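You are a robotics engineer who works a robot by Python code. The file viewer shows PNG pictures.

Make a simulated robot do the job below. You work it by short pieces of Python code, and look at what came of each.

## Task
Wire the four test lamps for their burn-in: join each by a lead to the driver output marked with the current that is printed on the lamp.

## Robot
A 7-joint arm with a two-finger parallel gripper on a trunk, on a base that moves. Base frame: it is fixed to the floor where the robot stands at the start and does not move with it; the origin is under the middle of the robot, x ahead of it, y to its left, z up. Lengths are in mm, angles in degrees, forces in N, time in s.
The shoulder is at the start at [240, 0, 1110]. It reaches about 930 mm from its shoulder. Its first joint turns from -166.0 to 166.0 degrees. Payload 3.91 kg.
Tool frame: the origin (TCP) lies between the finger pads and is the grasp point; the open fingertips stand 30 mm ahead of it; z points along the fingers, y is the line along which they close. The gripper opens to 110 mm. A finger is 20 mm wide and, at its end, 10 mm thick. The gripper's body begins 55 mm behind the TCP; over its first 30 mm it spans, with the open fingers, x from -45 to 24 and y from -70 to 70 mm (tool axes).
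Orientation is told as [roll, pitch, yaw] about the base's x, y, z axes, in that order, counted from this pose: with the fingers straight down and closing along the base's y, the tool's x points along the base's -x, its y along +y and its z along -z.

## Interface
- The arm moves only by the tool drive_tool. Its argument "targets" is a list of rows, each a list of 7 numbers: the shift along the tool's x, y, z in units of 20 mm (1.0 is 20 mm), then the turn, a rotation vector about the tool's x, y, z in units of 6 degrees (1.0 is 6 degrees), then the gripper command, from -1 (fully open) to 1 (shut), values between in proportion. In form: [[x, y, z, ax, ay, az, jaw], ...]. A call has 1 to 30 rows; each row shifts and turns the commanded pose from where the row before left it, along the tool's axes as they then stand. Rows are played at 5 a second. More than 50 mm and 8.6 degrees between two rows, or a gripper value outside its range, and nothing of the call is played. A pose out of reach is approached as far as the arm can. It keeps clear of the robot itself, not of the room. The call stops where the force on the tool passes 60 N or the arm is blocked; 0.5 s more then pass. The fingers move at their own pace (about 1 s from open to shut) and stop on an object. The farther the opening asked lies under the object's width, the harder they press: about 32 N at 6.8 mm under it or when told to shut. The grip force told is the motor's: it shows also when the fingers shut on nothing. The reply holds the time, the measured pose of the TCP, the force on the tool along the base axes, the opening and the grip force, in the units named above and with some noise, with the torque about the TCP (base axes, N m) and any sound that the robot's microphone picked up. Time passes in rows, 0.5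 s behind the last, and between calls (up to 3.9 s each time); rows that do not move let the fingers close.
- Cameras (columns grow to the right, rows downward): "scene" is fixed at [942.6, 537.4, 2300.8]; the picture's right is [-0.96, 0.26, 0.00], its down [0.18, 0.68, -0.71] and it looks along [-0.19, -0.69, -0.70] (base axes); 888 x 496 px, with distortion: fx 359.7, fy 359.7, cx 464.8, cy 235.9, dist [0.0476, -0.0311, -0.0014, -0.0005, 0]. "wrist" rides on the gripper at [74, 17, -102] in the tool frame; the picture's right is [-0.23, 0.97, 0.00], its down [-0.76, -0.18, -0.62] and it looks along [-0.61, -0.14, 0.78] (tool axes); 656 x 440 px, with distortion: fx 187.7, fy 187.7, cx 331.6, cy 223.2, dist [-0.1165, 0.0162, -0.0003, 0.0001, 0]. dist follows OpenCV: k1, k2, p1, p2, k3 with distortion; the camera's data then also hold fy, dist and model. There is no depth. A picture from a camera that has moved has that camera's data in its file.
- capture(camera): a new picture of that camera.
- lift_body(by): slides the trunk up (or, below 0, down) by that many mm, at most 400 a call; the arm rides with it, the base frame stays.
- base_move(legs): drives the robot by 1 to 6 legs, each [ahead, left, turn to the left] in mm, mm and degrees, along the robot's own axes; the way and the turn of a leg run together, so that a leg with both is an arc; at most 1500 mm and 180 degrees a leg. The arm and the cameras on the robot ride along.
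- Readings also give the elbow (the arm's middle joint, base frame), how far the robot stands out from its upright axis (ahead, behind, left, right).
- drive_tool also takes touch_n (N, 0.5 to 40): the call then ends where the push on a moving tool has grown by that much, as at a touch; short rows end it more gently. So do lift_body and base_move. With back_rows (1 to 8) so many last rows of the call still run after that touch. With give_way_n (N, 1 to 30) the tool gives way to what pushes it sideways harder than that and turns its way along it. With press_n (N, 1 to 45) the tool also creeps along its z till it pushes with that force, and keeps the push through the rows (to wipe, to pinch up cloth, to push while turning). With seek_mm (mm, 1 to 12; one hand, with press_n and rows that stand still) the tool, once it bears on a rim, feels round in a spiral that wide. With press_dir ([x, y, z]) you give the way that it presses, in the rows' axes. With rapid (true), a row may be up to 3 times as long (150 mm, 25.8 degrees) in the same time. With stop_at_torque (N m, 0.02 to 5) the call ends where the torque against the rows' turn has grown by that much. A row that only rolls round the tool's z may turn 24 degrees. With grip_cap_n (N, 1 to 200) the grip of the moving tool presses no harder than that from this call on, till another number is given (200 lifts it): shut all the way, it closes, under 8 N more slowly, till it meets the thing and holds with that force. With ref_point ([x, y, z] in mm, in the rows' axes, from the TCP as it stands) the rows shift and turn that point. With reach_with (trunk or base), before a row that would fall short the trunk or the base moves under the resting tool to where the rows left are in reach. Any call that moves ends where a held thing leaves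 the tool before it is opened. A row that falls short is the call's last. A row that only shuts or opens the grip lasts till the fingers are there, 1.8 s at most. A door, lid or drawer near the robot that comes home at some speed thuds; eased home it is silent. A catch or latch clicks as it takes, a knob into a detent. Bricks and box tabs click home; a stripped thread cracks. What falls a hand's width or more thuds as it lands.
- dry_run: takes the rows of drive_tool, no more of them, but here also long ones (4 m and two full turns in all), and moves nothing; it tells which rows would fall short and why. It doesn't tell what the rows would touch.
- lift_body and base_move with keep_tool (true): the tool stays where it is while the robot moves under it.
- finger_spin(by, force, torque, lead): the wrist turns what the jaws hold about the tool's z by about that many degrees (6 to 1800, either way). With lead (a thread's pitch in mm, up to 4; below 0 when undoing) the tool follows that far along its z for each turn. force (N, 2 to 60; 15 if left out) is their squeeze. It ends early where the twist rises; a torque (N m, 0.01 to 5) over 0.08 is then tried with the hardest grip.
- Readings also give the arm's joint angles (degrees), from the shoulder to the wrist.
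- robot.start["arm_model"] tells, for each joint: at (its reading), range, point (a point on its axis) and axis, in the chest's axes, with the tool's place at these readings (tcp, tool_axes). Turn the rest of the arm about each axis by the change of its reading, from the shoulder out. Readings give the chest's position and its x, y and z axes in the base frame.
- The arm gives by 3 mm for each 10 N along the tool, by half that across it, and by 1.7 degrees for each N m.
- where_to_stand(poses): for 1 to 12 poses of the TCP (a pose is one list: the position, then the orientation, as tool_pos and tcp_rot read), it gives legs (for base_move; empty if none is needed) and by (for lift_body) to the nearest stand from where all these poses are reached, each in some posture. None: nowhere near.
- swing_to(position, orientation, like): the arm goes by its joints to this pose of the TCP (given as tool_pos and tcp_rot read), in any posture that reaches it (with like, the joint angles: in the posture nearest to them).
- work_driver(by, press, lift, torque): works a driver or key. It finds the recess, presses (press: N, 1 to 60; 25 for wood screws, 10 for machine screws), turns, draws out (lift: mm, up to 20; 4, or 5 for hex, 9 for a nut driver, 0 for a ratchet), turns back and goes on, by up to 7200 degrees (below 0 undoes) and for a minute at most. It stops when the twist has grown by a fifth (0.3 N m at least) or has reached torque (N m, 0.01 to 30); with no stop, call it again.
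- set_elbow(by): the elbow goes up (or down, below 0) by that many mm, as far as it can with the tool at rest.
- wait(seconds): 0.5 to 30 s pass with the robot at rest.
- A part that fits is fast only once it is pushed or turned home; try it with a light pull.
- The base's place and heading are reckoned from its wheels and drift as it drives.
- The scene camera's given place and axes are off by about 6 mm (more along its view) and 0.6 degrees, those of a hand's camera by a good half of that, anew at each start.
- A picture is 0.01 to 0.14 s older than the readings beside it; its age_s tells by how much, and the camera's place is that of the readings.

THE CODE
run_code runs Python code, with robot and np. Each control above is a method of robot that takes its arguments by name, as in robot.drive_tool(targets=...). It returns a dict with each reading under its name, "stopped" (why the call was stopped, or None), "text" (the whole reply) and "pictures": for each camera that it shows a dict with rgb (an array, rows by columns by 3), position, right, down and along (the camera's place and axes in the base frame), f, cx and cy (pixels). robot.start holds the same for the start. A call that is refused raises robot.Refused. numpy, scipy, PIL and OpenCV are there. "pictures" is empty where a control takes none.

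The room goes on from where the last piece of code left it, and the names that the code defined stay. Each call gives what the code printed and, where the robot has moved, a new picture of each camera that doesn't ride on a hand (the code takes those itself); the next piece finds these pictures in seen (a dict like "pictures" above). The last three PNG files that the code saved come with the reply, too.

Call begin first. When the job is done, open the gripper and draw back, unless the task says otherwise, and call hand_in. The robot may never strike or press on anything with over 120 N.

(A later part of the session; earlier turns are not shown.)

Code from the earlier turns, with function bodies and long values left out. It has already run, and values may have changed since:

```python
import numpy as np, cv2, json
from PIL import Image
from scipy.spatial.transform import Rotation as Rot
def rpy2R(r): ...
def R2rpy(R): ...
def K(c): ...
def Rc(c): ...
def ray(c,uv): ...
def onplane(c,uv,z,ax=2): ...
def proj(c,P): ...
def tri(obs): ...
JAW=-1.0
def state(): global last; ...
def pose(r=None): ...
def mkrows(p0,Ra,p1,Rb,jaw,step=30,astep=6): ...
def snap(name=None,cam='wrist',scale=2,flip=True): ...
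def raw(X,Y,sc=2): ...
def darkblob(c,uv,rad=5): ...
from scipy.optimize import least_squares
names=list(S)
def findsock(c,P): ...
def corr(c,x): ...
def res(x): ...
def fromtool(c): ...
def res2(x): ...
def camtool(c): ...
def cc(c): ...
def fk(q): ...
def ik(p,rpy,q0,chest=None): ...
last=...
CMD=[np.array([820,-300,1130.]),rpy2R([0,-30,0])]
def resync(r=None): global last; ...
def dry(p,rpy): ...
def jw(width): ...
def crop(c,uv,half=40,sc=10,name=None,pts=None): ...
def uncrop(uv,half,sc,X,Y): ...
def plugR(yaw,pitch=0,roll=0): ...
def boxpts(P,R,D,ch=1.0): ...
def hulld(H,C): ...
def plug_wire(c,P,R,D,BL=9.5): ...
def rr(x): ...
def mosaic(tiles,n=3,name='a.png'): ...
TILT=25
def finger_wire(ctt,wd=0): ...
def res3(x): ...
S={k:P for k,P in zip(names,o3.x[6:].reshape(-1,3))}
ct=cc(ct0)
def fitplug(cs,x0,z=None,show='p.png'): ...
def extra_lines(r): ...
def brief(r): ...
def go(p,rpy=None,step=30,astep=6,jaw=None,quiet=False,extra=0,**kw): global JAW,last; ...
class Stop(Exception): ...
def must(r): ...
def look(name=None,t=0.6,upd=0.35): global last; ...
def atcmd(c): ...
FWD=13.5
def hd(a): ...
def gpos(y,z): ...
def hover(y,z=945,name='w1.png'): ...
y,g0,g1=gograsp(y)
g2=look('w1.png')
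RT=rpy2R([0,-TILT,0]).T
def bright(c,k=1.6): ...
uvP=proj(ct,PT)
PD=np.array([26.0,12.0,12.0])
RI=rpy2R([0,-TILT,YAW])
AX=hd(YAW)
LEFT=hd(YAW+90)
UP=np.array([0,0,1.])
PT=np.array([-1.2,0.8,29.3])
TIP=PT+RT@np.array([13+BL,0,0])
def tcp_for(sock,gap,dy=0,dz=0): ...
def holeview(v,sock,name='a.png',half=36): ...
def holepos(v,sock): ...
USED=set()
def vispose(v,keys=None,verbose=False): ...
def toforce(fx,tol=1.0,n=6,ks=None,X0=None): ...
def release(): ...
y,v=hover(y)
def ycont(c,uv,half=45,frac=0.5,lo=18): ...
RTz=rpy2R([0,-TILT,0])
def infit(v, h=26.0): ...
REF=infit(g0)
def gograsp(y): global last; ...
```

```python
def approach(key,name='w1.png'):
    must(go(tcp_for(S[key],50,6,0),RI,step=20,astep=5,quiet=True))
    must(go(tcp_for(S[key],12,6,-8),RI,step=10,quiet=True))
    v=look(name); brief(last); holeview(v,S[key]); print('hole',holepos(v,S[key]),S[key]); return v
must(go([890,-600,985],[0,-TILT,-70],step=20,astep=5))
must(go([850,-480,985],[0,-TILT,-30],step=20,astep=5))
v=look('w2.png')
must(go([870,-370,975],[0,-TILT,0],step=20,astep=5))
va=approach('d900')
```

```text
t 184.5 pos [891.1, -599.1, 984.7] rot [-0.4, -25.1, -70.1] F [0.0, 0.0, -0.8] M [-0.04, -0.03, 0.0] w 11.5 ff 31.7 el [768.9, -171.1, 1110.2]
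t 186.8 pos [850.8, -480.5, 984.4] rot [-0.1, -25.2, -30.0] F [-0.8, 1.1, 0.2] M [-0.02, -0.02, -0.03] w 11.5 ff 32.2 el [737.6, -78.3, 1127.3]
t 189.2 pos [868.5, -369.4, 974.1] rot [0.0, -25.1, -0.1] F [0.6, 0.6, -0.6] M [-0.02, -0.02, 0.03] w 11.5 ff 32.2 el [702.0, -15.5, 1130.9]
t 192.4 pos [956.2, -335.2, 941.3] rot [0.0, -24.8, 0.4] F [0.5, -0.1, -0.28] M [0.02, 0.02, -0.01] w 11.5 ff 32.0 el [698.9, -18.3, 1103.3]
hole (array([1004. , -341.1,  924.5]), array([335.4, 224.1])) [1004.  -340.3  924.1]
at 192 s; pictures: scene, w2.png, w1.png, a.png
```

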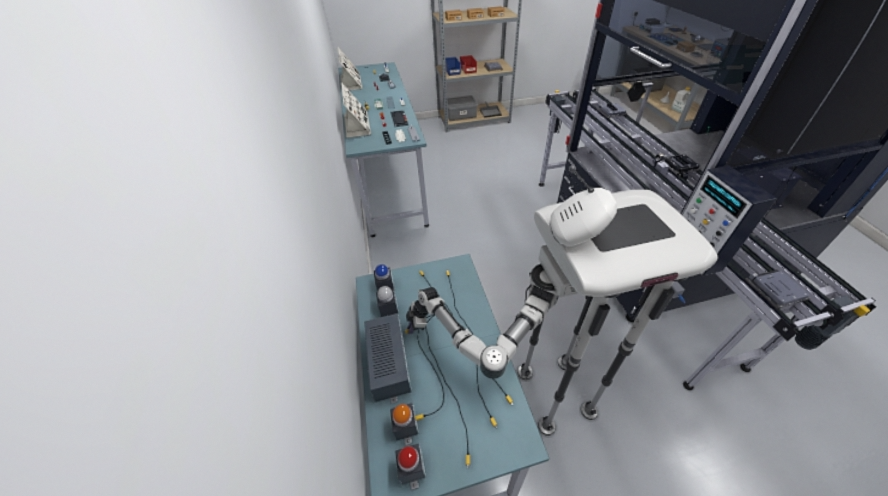

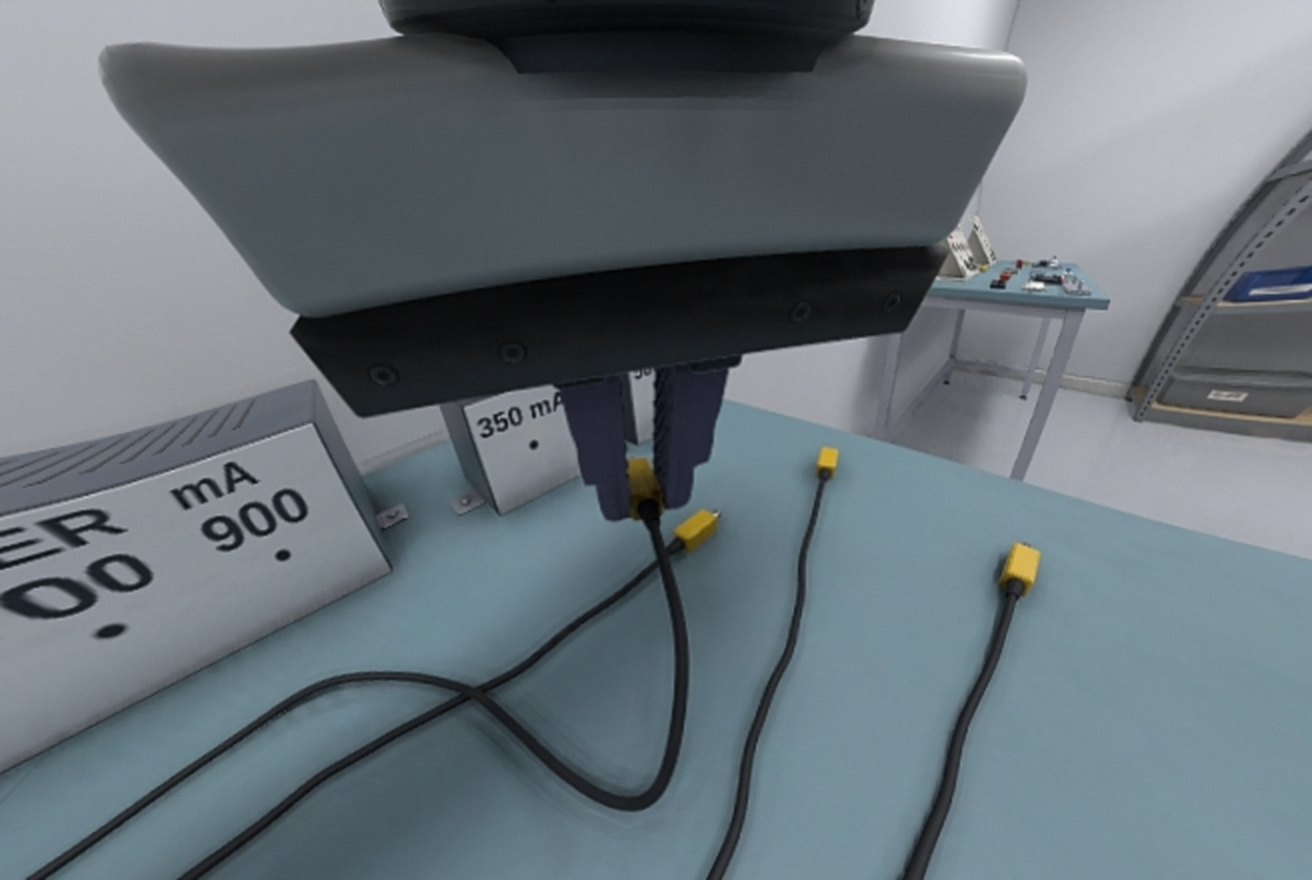

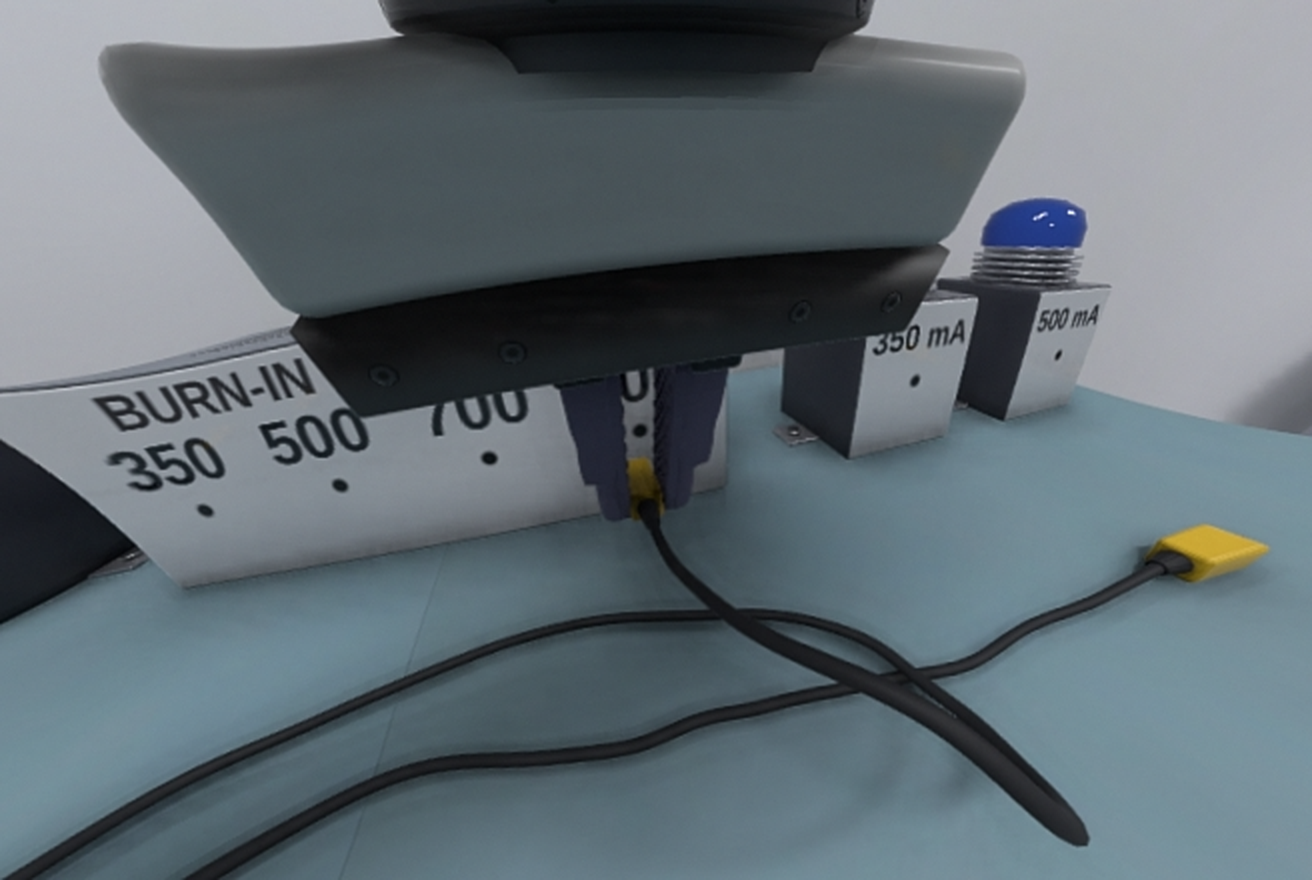

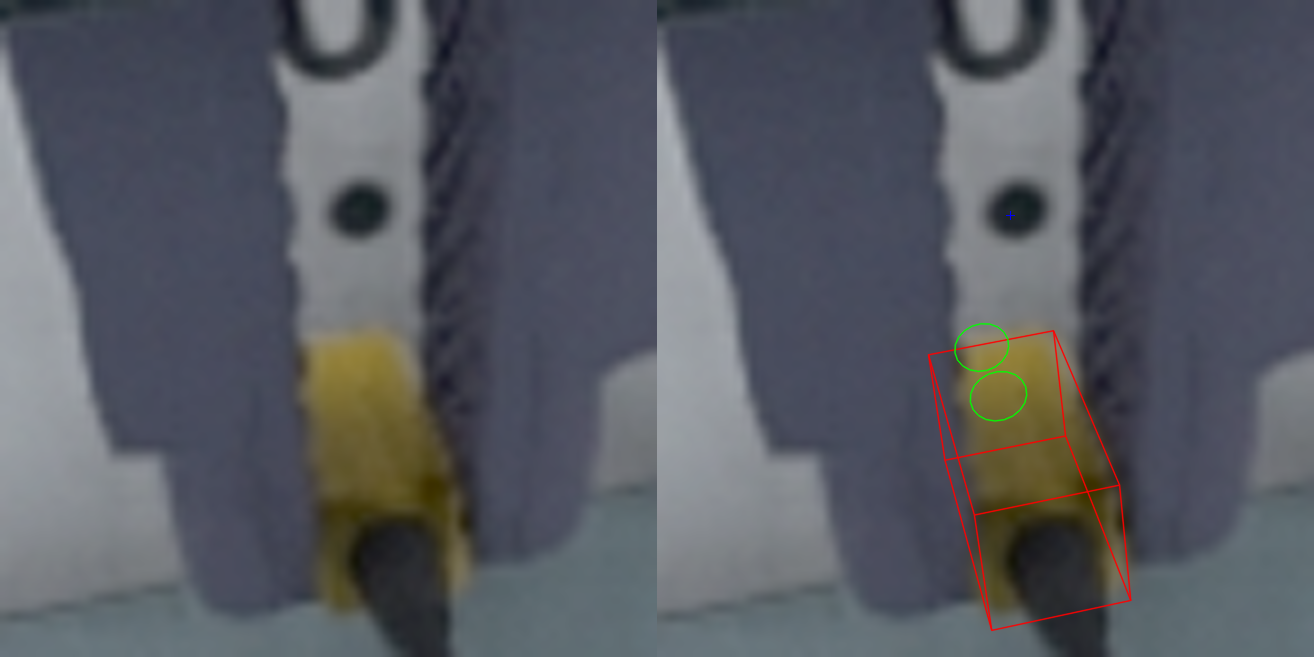

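```python
def gmask():
    g=g2['rgb'].astype(int); m=np.ones((440,656),np.uint8)
    poly=np.array([[90,-5],[90,90],[280,320],[280,340],[355,428],[555,400],[572,490],[600,530],[700,520],[722,470],[745,372],[915,342],[958,250],[1035,90],[1035,-5]],float)
    cv2.fillPoly(m,[np.array([raw(*p) for p in poly]).astype(np.int32)],0); return cv2.erode(m,np.ones((7,7)))
GM=gmask()
FACES=[(S['red'],33,930,958),(S['orange'],33,930,958),(S['white'],33,930,958),(S['blue'],33,930,958),((S['d500']+S['d700'])/2,143,930,975)]
def gray(v):
    g=cv2.cvtColor(v['rgb'],cv2.COLOR_RGB2GRAY).astype(np.float32)
    return np.clip(128+160*(np.log(g+5)-cv2.GaussianBlur(np.log(g+5),(0,0),6)),0,255).astype(np.uint8)
def mkref(v):
    c=cc(atcmd(v)); g=gray(v); P3=[];P2=[]
    for C,hw,z0,z1 in FACES:
        t=np.linspace(-hw,hw,12)
        Q=np.array([[*(C+a*LEFT)[:2],z0] for a in t]+[[*(C+a*LEFT)[:2],z1] for a in t[::-1]])
        q=(Q-c['position'])@Rc(c).T
        ok=(q[:,2]>10)&(np.hypot(q[:,0],q[:,1])/np.maximum(q[:,2],1e-3)<1.7)
        if ok.sum()<6: continue
        m=np.zeros((440,656),np.uint8); cv2.fillPoly(m,[proj(c,Q[ok]).astype(np.int32)],1)
        p=cv2.goodFeaturesToTrack(g,40,0.15,4,mask=m&GM)
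        if p is None: continue
        for uv in p.reshape(-1,2):
            d=ray(c,uv.astype(float)); P3.append(c['position']+d*((C-c['position'])@AX)/(d@AX)); P2.append(uv)
    return dict(g=g,P3=np.array(P3),P2=np.array(P2,np.float32),cmd=v['cmd'])
def rel(ref,v):
    # shift of the held tip since the reference picture (along, left, up)
    p,R=v['cmd']; tip0=p+R@TIP; c=cc(atcmd(v)); g=gray(v)
    guess=proj(c,ref['P3']).astype(np.float32)
    q,st,err=cv2.calcOpticalFlowPyrLK(ref['g'],g,ref['P2'].reshape(-1,1,2),guess.reshape(-1,1,2).copy(),winSize=(11,11),maxLevel=1,flags=cv2.OPTFLOW_USE_INITIAL_FLOW)
    q=q.reshape(-1,2); qi=np.clip(np.round(q).astype(int),0,[655,439]); ok=(st.ravel()>0)&(GM[qi[:,1],qi[:,0]]>0)
    def f(x):
        R2=Rot.from_rotvec(np.radians(x[3:])).as_matrix()@R
        c=cc(atcmd({**v,'cmd':(tip0+x[:3]-R2@TIP,R2)}))
        return np.r_[((proj(c,ref['P3'][ok])-q[ok])/0.25).ravel(),x[:3]/4,x[3:]/0.3]
    o=least_squares(f,np.zeros(6),loss='soft_l1'); o=least_squares(f,o.x,loss='cauchy')
    d=tip0+o.x[:3]-(ref['cmd'][0]+ref['cmd'][1]@TIP)
    return np.array([d@AX,d@LEFT,d[2]])
DZ=-0.9
def align(key):
    global ref,want
    pre=(CMD[0].copy(),CMD[1].copy())
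    r=go(CMD[0]+AX*19,step=1,touch_n=2)
    if not r['stopped']: raise Stop('no touch')
    CMD[0]=pre[0]+AX*((CMD[0]-pre[0])@AX); CMD[1]=pre[1]
    vb=look(upd=0); tip=CMD[0]+CMD[1]@TIP
    print('face - expected',round((tip-S[key])@AX,1))
    H,b=holepos(vb,S[key]); c=cc(atcmd(vb)); dd=ray(c,b); H=c['position']+dd*((tip-c['position'])@AX)/(dd@AX)
    want=np.array([(H-tip)@LEFT,(H-tip)[2]+DZ]); ref=mkref(vb); print('want',want,'features',len(ref['P2']))
    holeview(vb,H,'a.png')
    if abs(want[0]+6)>4 or abs(want[1]-7.5)>4.5: raise Stop('odd hole place')
    must(go(CMD[0]-3*AX,quiet=True))
    must(go(CMD[0]+want[0]*LEFT+want[1]*UP,step=4,extra=1,quiet=True))
    for i in range(4):
        v=look(upd=0,t=0.5); d=rel(ref,v); e=want-d[1:]; print('at',np.round(d,2).tolist(),'err',np.round(e,2).tolist())
        if np.abs(e).max()<0.35 or i==3: break
        if np.abs(e).max()>3: raise Stop('tracking off')
        must(go(CMD[0]+0.8*(e[0]*LEFT+e[1]*UP),extra=1,quiet=True))
    return d
def pushin(n=16):
    global last
    snapd=False; prev=None
    for i in range(n):
        v=look(upd=0,t=0.5); d=rel(ref,v); F=v['F']; fa=-F@AX
        print(i,'F',F,'d',np.round(d,2).tolist())
        if d[0]<2.0 and fa>7: print('not entering'); return False
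        if fa>17: print('snap',snapd); return d[0]>8.3
        lat=np.clip(0.12*(F-AX*(F@AX)),-0.4,0.4)
        r=must(go(CMD[0]+AX*(1.5 if d[0]>-1.5 else 2.0)+lat,step=0.75,quiet=True))
        snapd|=('snap' in r['text'])
    return False
d=align('d900'); ok=pushin(); print(ok)
```

```text
t 194.9 pos [963.1, -334.9, 941.7] rot [0.0, -24.8, 0.4] F [-1.0, 0.1, 0.4] M [0.01, 0.02, 0.01] w 11.5 ff 31.8 el [703.0, -19.0, 1103.7] stopped in row 10: the force on the tool changed by as much as was asked; the commanded pose now lies on the row's line, as far along as the tool got
face - expected -4.8
want [-6.5  9.2] features 62
at [-2.01, -6.77, 9.38] err [0.3, -0.18]
0 F [ 0.3 -0.  -0.2] d [-2.04, -6.76, 9.34]
1 F [-0.2 -0.2 -0.3] d [-0.69, -7.06, 9.27]
2 F [-1.2 -0.5  2.5] d [0.27, -6.98, 9.37]
3 F [-2.1 -0.1  1.7] d [1.5, -6.98, 9.45]
4 F [-3.8  0.   2. ] d [2.56, -6.98, 9.43]
5 F [-4.7 -0.5  0.1] d [2.8, -6.99, 9.49]
6 F [-6.   0.8  0.1] d [3.62, -6.99, 9.55]
7 F [-9.8 -0.2 -0.1] d [4.78, -6.95, 9.56]
8 F [-10.1  -0.6   0.2] d [4.98, -6.95, 9.56]
t 209.7 pos [971.1, -340.7, 952.0] rot [-0.1, -24.4, 0.1] F [-9.1, -0.7, 0.1] M [-0.01, 0.25, -0.01] w 11.5 ff 32.0 el [711.8, -26.8, 1106.5] heard: snap
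9 F [-8.7 -1.1 -0. ] d [8.11, -6.97, 9.55]
10 F [-9.2 -0.9 -0.4] d [9.47, -6.97, 9.52]
11 F [-10.5  -0.3   0.2] d [9.57, -6.97, 9.53]
12 F [-16.5   2.2  -2.2] d [11.49, -9.62, 7.49]
!! off target [-6.7  0.   1.6]
13 F [-19.6   1.2  -0.4] d [11.27, -9.71, 7.36]
snap True
True
at 215 s; pictures: scene, a.png
```

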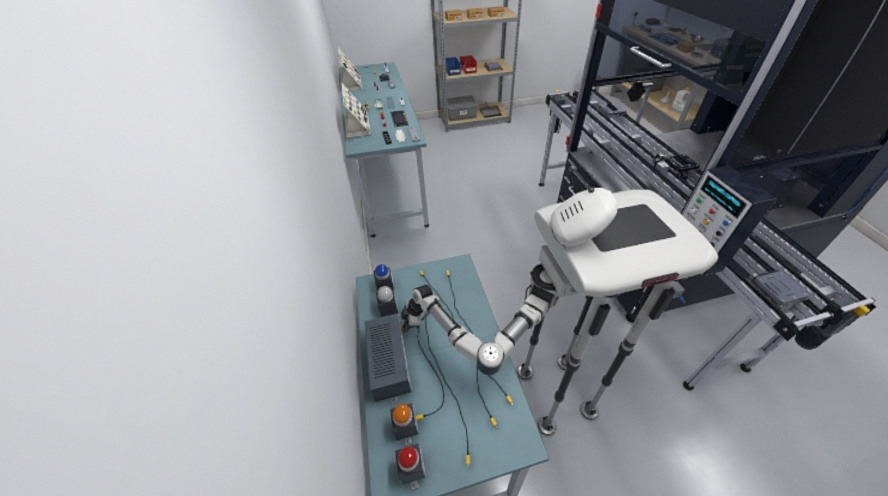

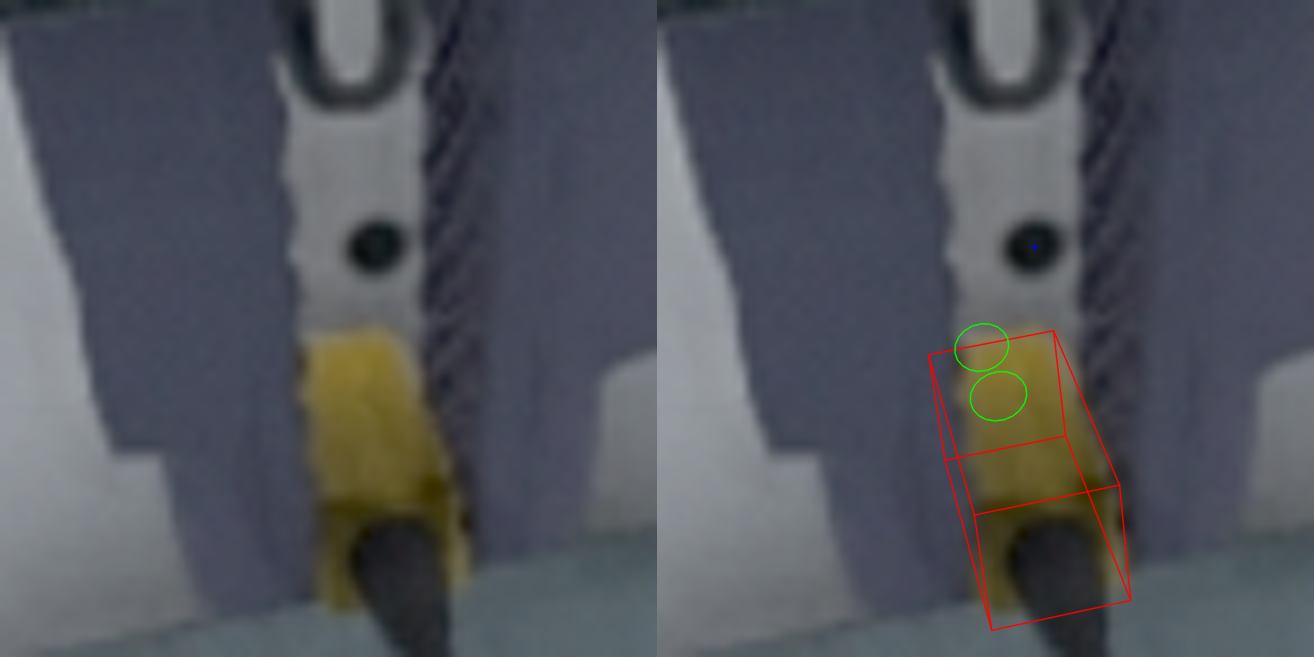

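```python
_rel=rel
def rel(ref,v):
    v=dict(v); v['cmd']=(v['cmd'][0]+0.24*(v['F']@AX)*AX,v['cmd'][1]); return _rel(ref,v)
def toforce(fx,tol=1.0,n=7):
    for i in range(n):
        v=look(upd=0,t=0.5); F=v['F']
        e=F@AX-fx
        if abs(e)<tol: break
        d=AX*np.clip(e*0.2,-3,3)+np.clip(0.12*(F-AX*(F@AX)),-0.5,0.5)
        r=robot.drive_tool(targets=mkrows(CMD[0],CMD[1],CMD[0]+d,CMD[1],JAW,0.8)); CMD[0]=CMD[0]+d
        if extra_lines(r): print(extra_lines(r))
    d=rel(ref,v); print('F',v['F'],'d',np.round(d,2).tolist()); return d
def finish(key):
    d0=toforce(0); d1=toforce(2.8,0.7); d2=toforce(0)
    if d2[0]<8.5 or d0[0]-d2[0]>0.5: raise Stop('did not hold')
    release(); USED.add(key); return look('w1.png')
v=finish('d900')
```

```text
F [-0.5 -0.2 -0.2] d [9.53, -6.98, 9.53]
F [ 2.9 -1.1 -0.3] d [9.49, -6.97, 9.53]
F [ 0.  -0.1 -0.2] d [9.52, -6.96, 9.53]
at 229 s; pictures: scene, w1.png
```

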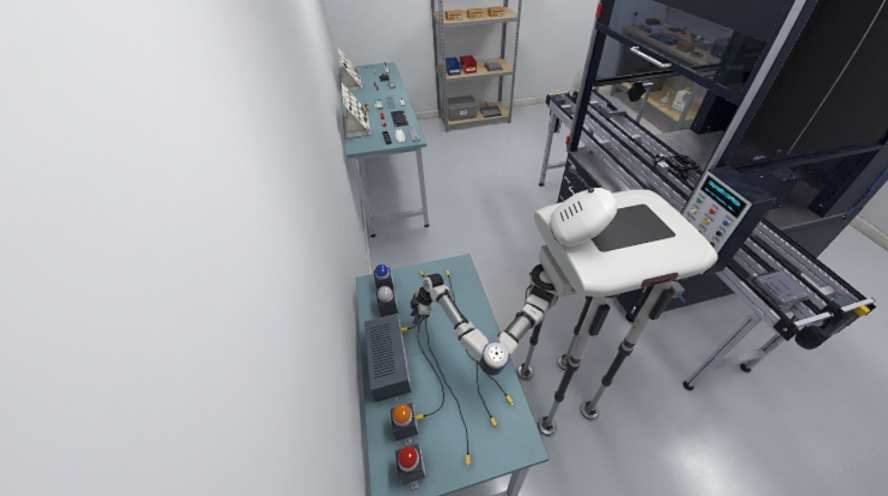

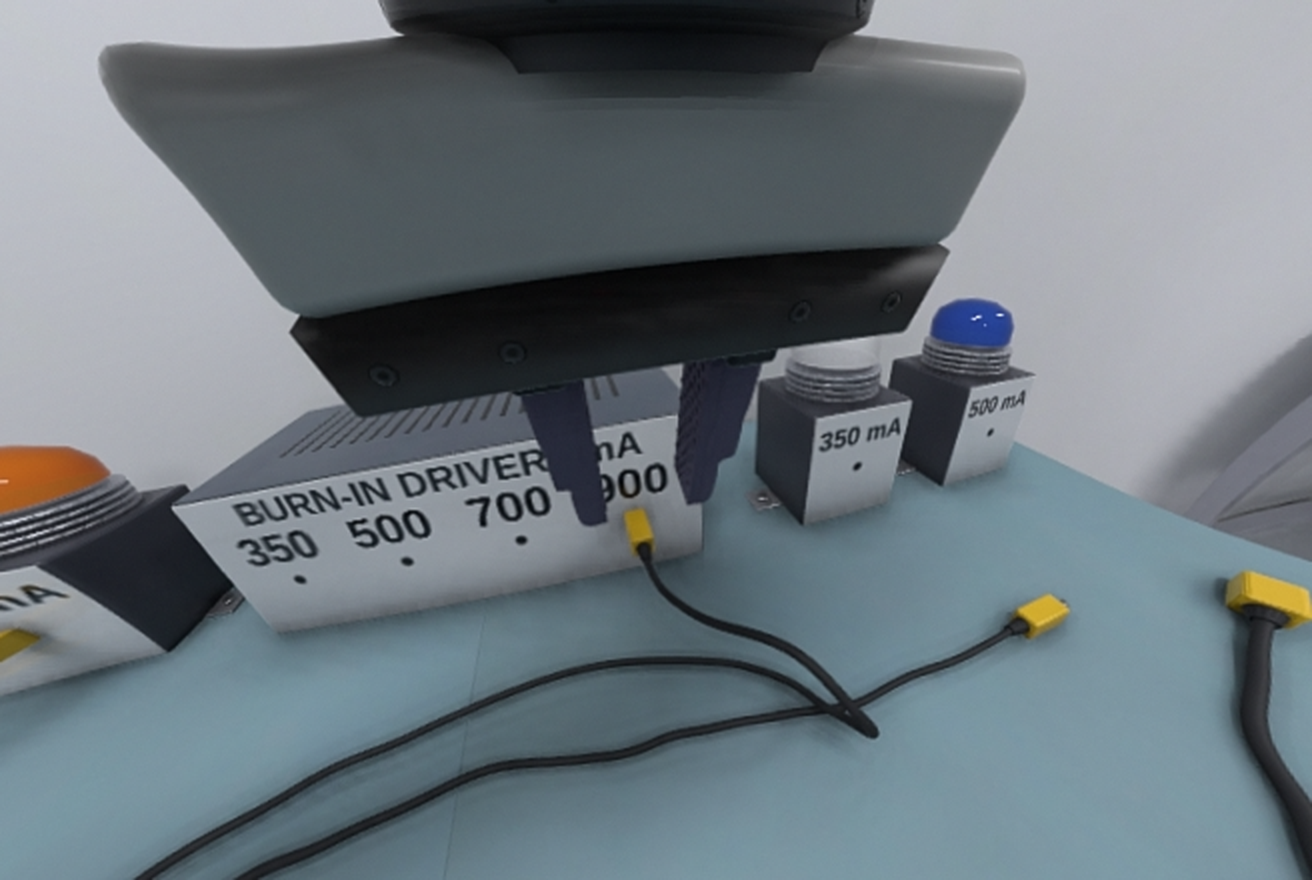

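```python
for k in names:
    if k not in ('red','orange'): S[k][0]=999.8; S[k][2]=925.0
FACES=[(S['red'],33,930,958),(S['orange'],33,930,958),(S['white'],33,930,958),(S['blue'],33,930,958),((S['d500']+S['d700'])/2,143,930,975)]
vA=v
must(go([800,-440,1010],[0,-20,0],jaw=-1))
vB=look('w2.png'); y,e=fitplug([vB],[886,-542,-90]); print(y,e)
```

```text
t 230.3 pos [801.3, -439.9, 1010.7] rot [-0.3, -20.0, 0.3] F [0.5, 0.1, 0.2] M [-0.01, 0.0, -0.01] w 110.3 ff 0.1 el [738.9, -84.5, 1157.3]
[ 884.6 -541.8  -88.9] 0.09357023992225777
at 231 s; pictures: scene, w2.png, p.png
```

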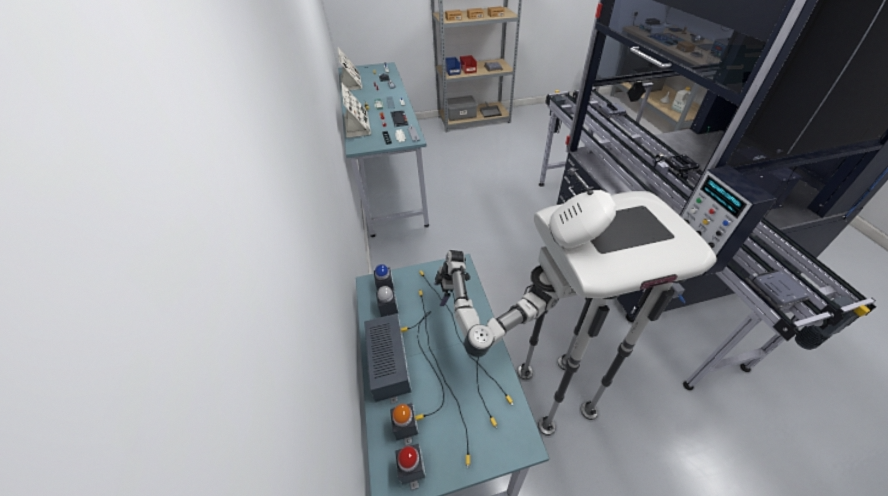

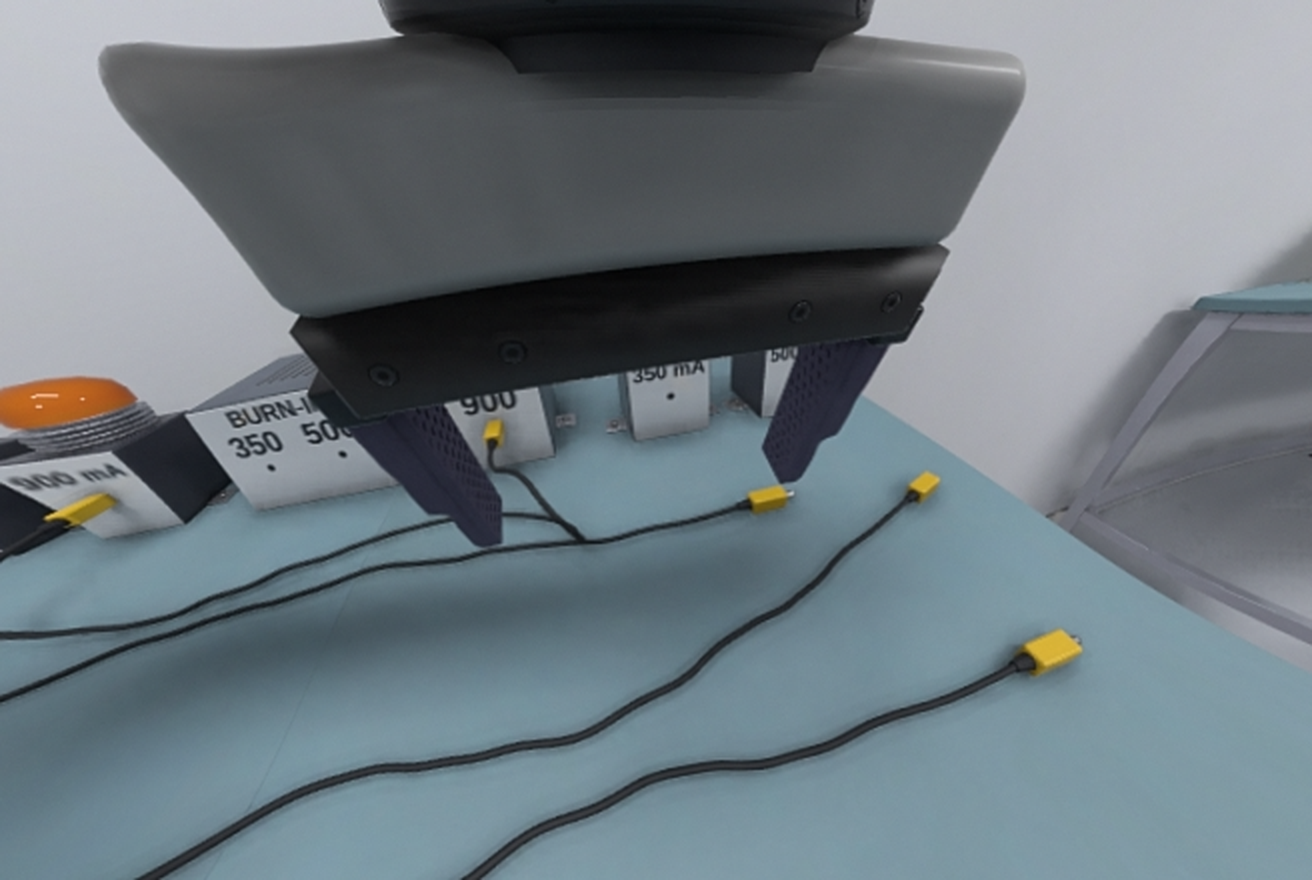

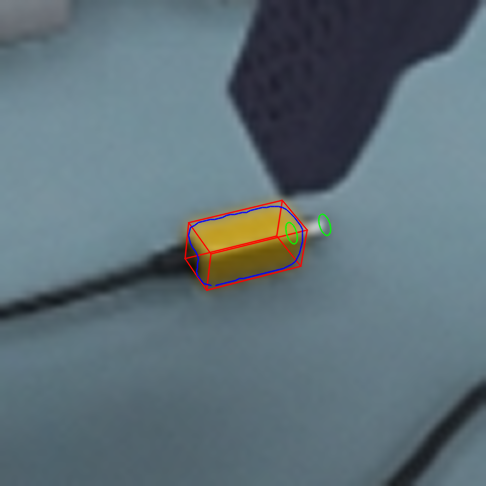

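```python
print(tri([(cc(vA),raw(876,736)),(cc(vB),raw(584,541))]))
must(go([860,-510,1010],[0,-TILT,-45],jaw=jw(36),quiet=True))
must(go(gpos(y,1000),[0,-TILT,y[2]],quiet=True))
y,v=hover(y)
```

```text
(array([ 861.4, -407.5,  909.1]), [array([ 0.4, -1.1]), array([-0.4,  0.6])])
t 235.8 pos [884.8, -529.2, 944.4] rot [-0.2, -24.9, -88.7] F [0.0, -0.7, 0.5] M [-0.01, -0.01, -0.01] w 35.9 ff 0.0 el [745.2, -115.4, 1063.9]
plug [ 885.7 -542.6  -88.8] 0.3
at 236 s; pictures: scene, w1.png, p.png
```

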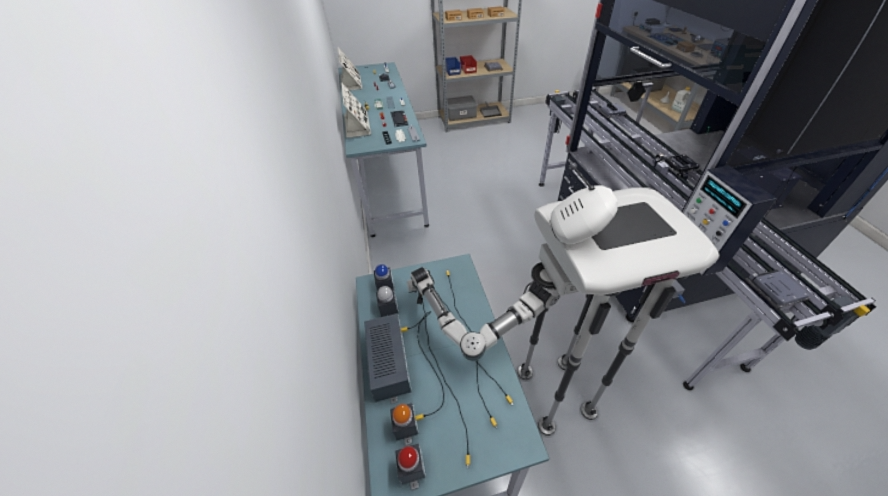

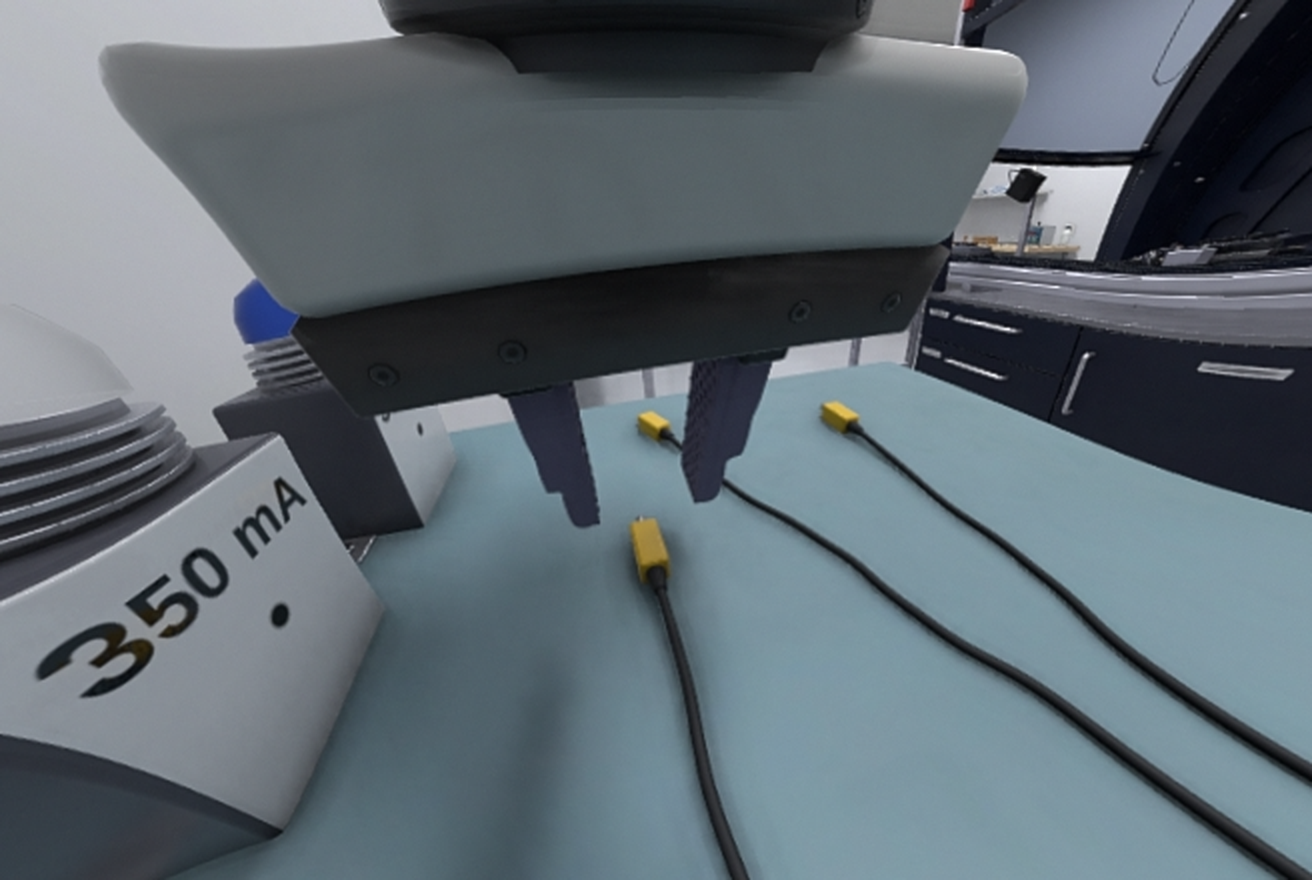

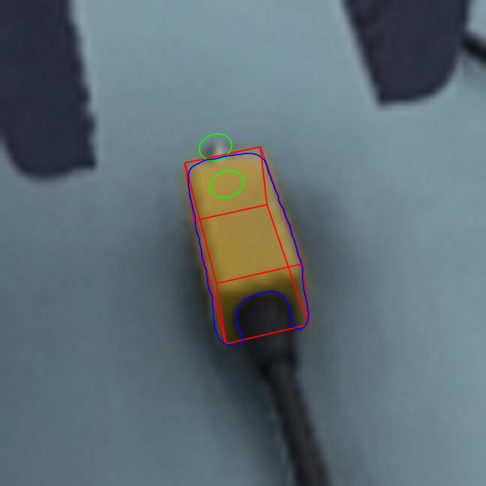

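```python
G=gograsp(y)
Image.open('a.png').save('g.png')
must(go([895,-520,958],[0,-TILT,-45],step=15,astep=5,quiet=True))
va=approach('white')
```

```text
plug [ 886.1 -543.8  -88.5] 0.3
t 241.0 pos [885.5, -530.2, 911.4] rot [-0.1, -25.0, -88.6] F [0.0, 0.4, -0.1] M [-0.01, 0.02, -0.01] w 35.9 ff 0.0 el [740.9, -112.8, 1042.9] stopped in row 8: the force on the tool changed by as much as was asked; the commanded pose now lies on the row's line, as far along as the tool got
table touch z 911.9
in hand [12.26, 0.18, -0.14]
in hand [13.44, 0.87, -0.46]
in hand [14.75, 0.5, -0.29]
t 247.3 pos [885.1, -528.5, 913.1] rot [-0.1, -24.8, -88.7] F [-0.45, 0.26, -0.11] M [0.01, 0.0, 0.02] w 11.9 ff 32.0 el [740.6, -111.0, 1043.5]
t 249.1 pos [884.1, -527.5, 949.7] rot [-0.1, -24.8, -88.7] F [0.07, 0.21, -0.37] M [0.02, -0.02, 0.02] w 11.9 ff 31.4 el [742.7, -114.2, 1059.1]
t 255.6 pos [952.8, -495.5, 945.0] rot [-0.3, -24.9, 0.4] F [-0.16, 0.03, 0.01] M [0.01, 0.01, -0.01] w 11.9 ff 31.9 el [761.8, -155.0, 1074.4]
hole (array([ 999.8, -500.9,  925.4]), array([336.3, 223.4])) [ 999.8 -501.2  925. ]
at 256 s; pictures: scene, g.png, w1.png, a.png
```

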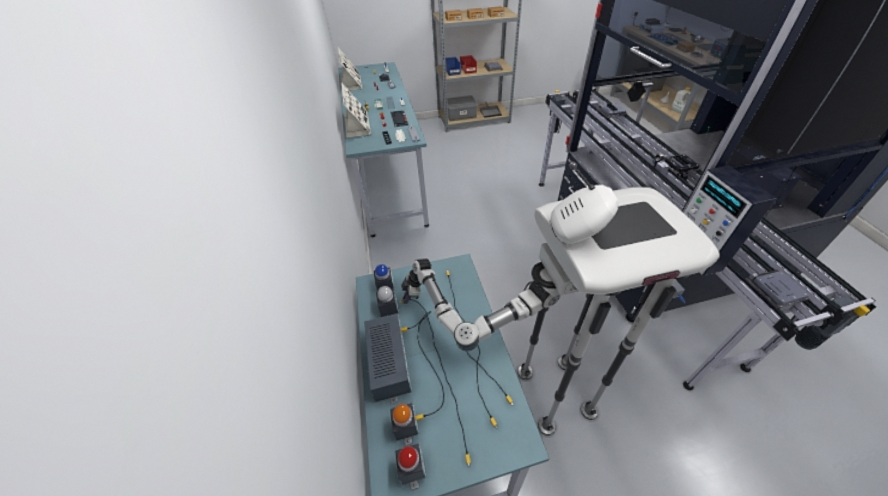

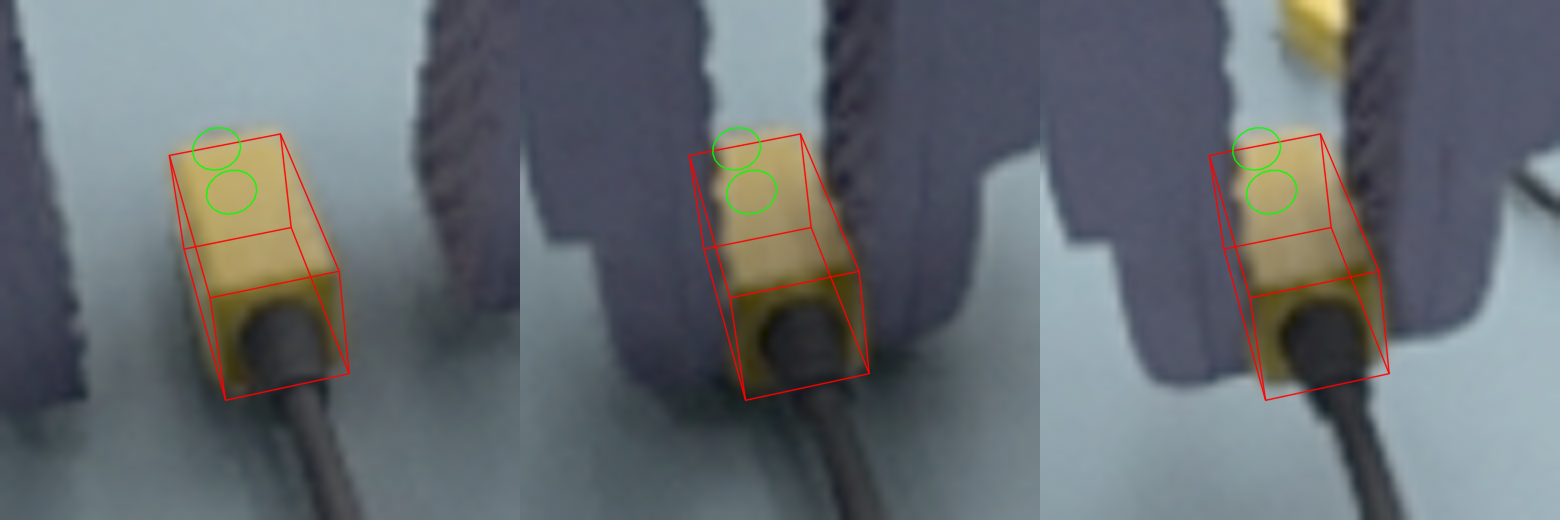

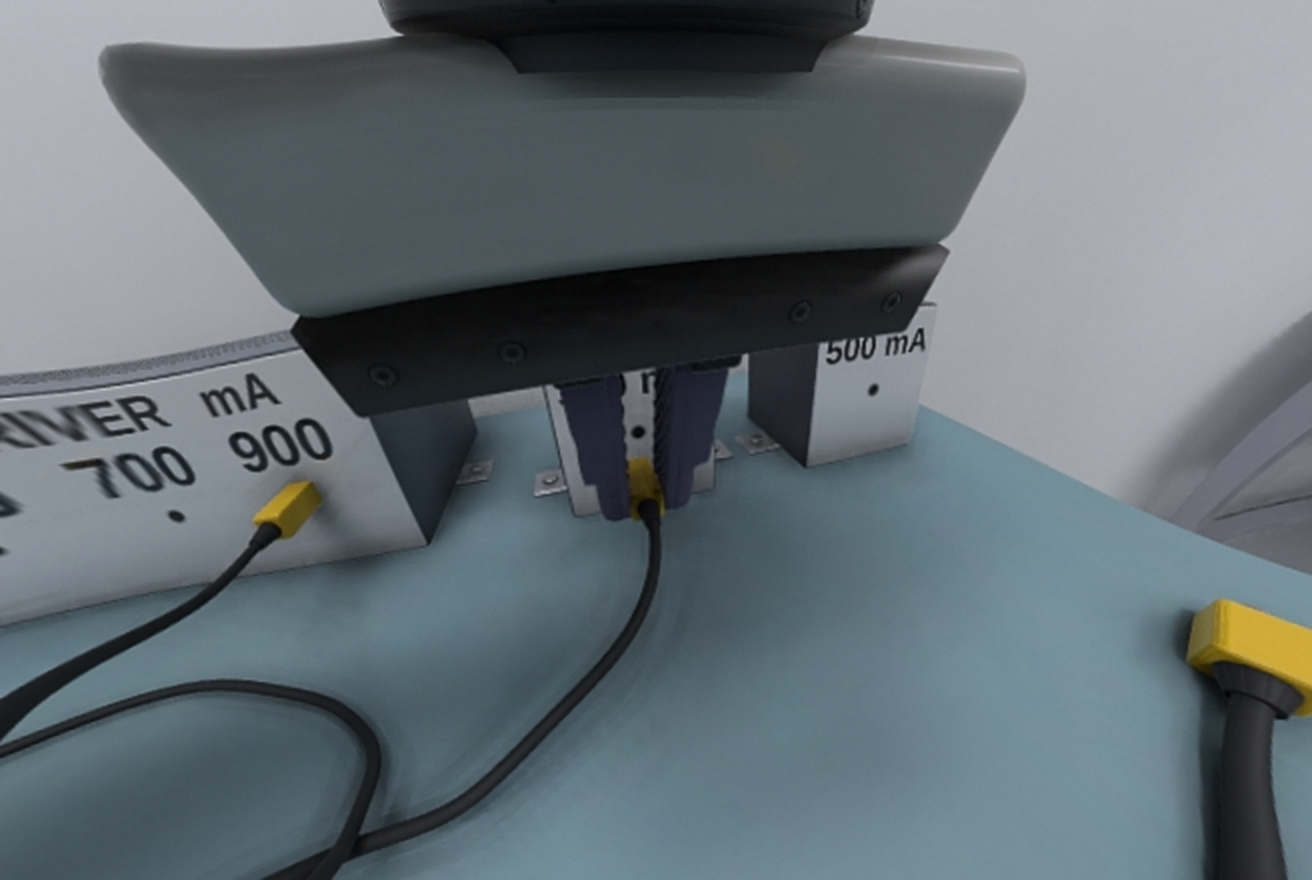

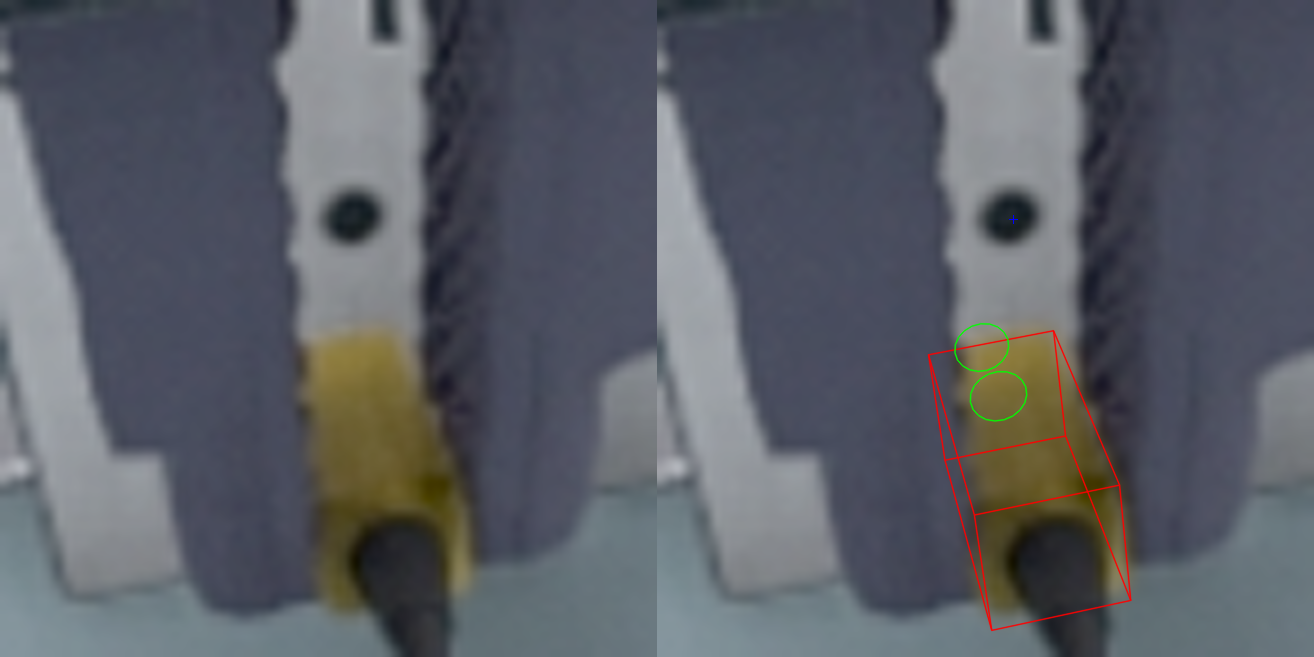

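```python
DZ=-0.7
d=align('white'); ok=pushin(); print(ok)
if ok: v=finish('white')
```

```text
t 259.3 pos [965.5, -496.7, 944.5] rot [-0.2, -24.9, 0.2] F [-1.1, 0.4, 0.0] M [0.01, 0.0, -0.01] w 11.9 ff 32.4 el [761.0, -155.5, 1073.5] stopped in row 16: the force on the tool changed by as much as was asked; the commanded pose now lies on the row's line, as far along as the tool got
face - expected 1.9
want [-5.6  6.8] features 32
at [-3.24, -5.12, 7.12] err [-0.51, -0.28]
at [-3.25, -5.12, 7.13] err [-0.51, -0.29]
at [-2.55, -6.31, 7.18] err [0.68, -0.34]
at [-2.5, -6.29, 6.07] err [0.66, 0.78]
0 F [ 0.1  0.  -0.2] d [-2.49, -6.29, 6.08]
1 F [ 0.   0.3 -0. ] d [-1.26, -5.46, 6.04]
2 F [-1.3  1.6  0.3] d [0.75, -5.55, 6.43]
3 F [-2.2  1.2 -0.1] d [1.23, -5.53, 6.46]
4 F [-5.   2.5 -0.3] d [2.77, -5.6, 6.42]
5 F [-5.   0.6 -0.6] d [3.31, -5.64, 6.43]
6 F [-6.2  0.8 -0.6] d [3.79, -5.63, 6.42]
7 F [-8.4  1.6 -0.3] d [4.32, -5.68, 6.44]
8 F [-10.7   1.2  -0.5] d [5.04, -5.65, 6.4]
!! off target [-5.7 -2.7  2.1]
9 F [-9.3  1.9 -1. ] d [7.16, -5.73, 6.38]
t 278.8 pos [974.3, -501.8, 950.8] rot [-0.2, -24.3, 0.2] F [-9.2, 2.2, 0.0] M [0.03, 0.24, 0.02] w 11.9 ff 32.2 el [762.8, -167.5, 1078.0] heard: snap
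10 F [-8.9  1.3 -1.1] d [8.75, -5.67, 6.41]
11 F [-11.9   0.1  -1. ] d [9.22, -5.7, 6.37]
!! off target [-5.7 -2.3  1.9]
12 F [-14.3   0.8   1. ] d [9.26, -5.7, 6.36]
!! off target [-7.  -2.5  2. ]
13 F [-17.    2.1  -0.7] d [9.27, -5.76, 6.3]
snap True
True
F [-1.  -2.1 -0.5] d [9.26, -5.65, 6.44]
F [ 2.3 -1.9 -0.1] d [9.23, -5.64, 6.44]
F [ 0.1 -0.6 -0.2] d [9.27, -5.65, 6.44]
at 297 s; pictures: scene, a.png, w1.png
```

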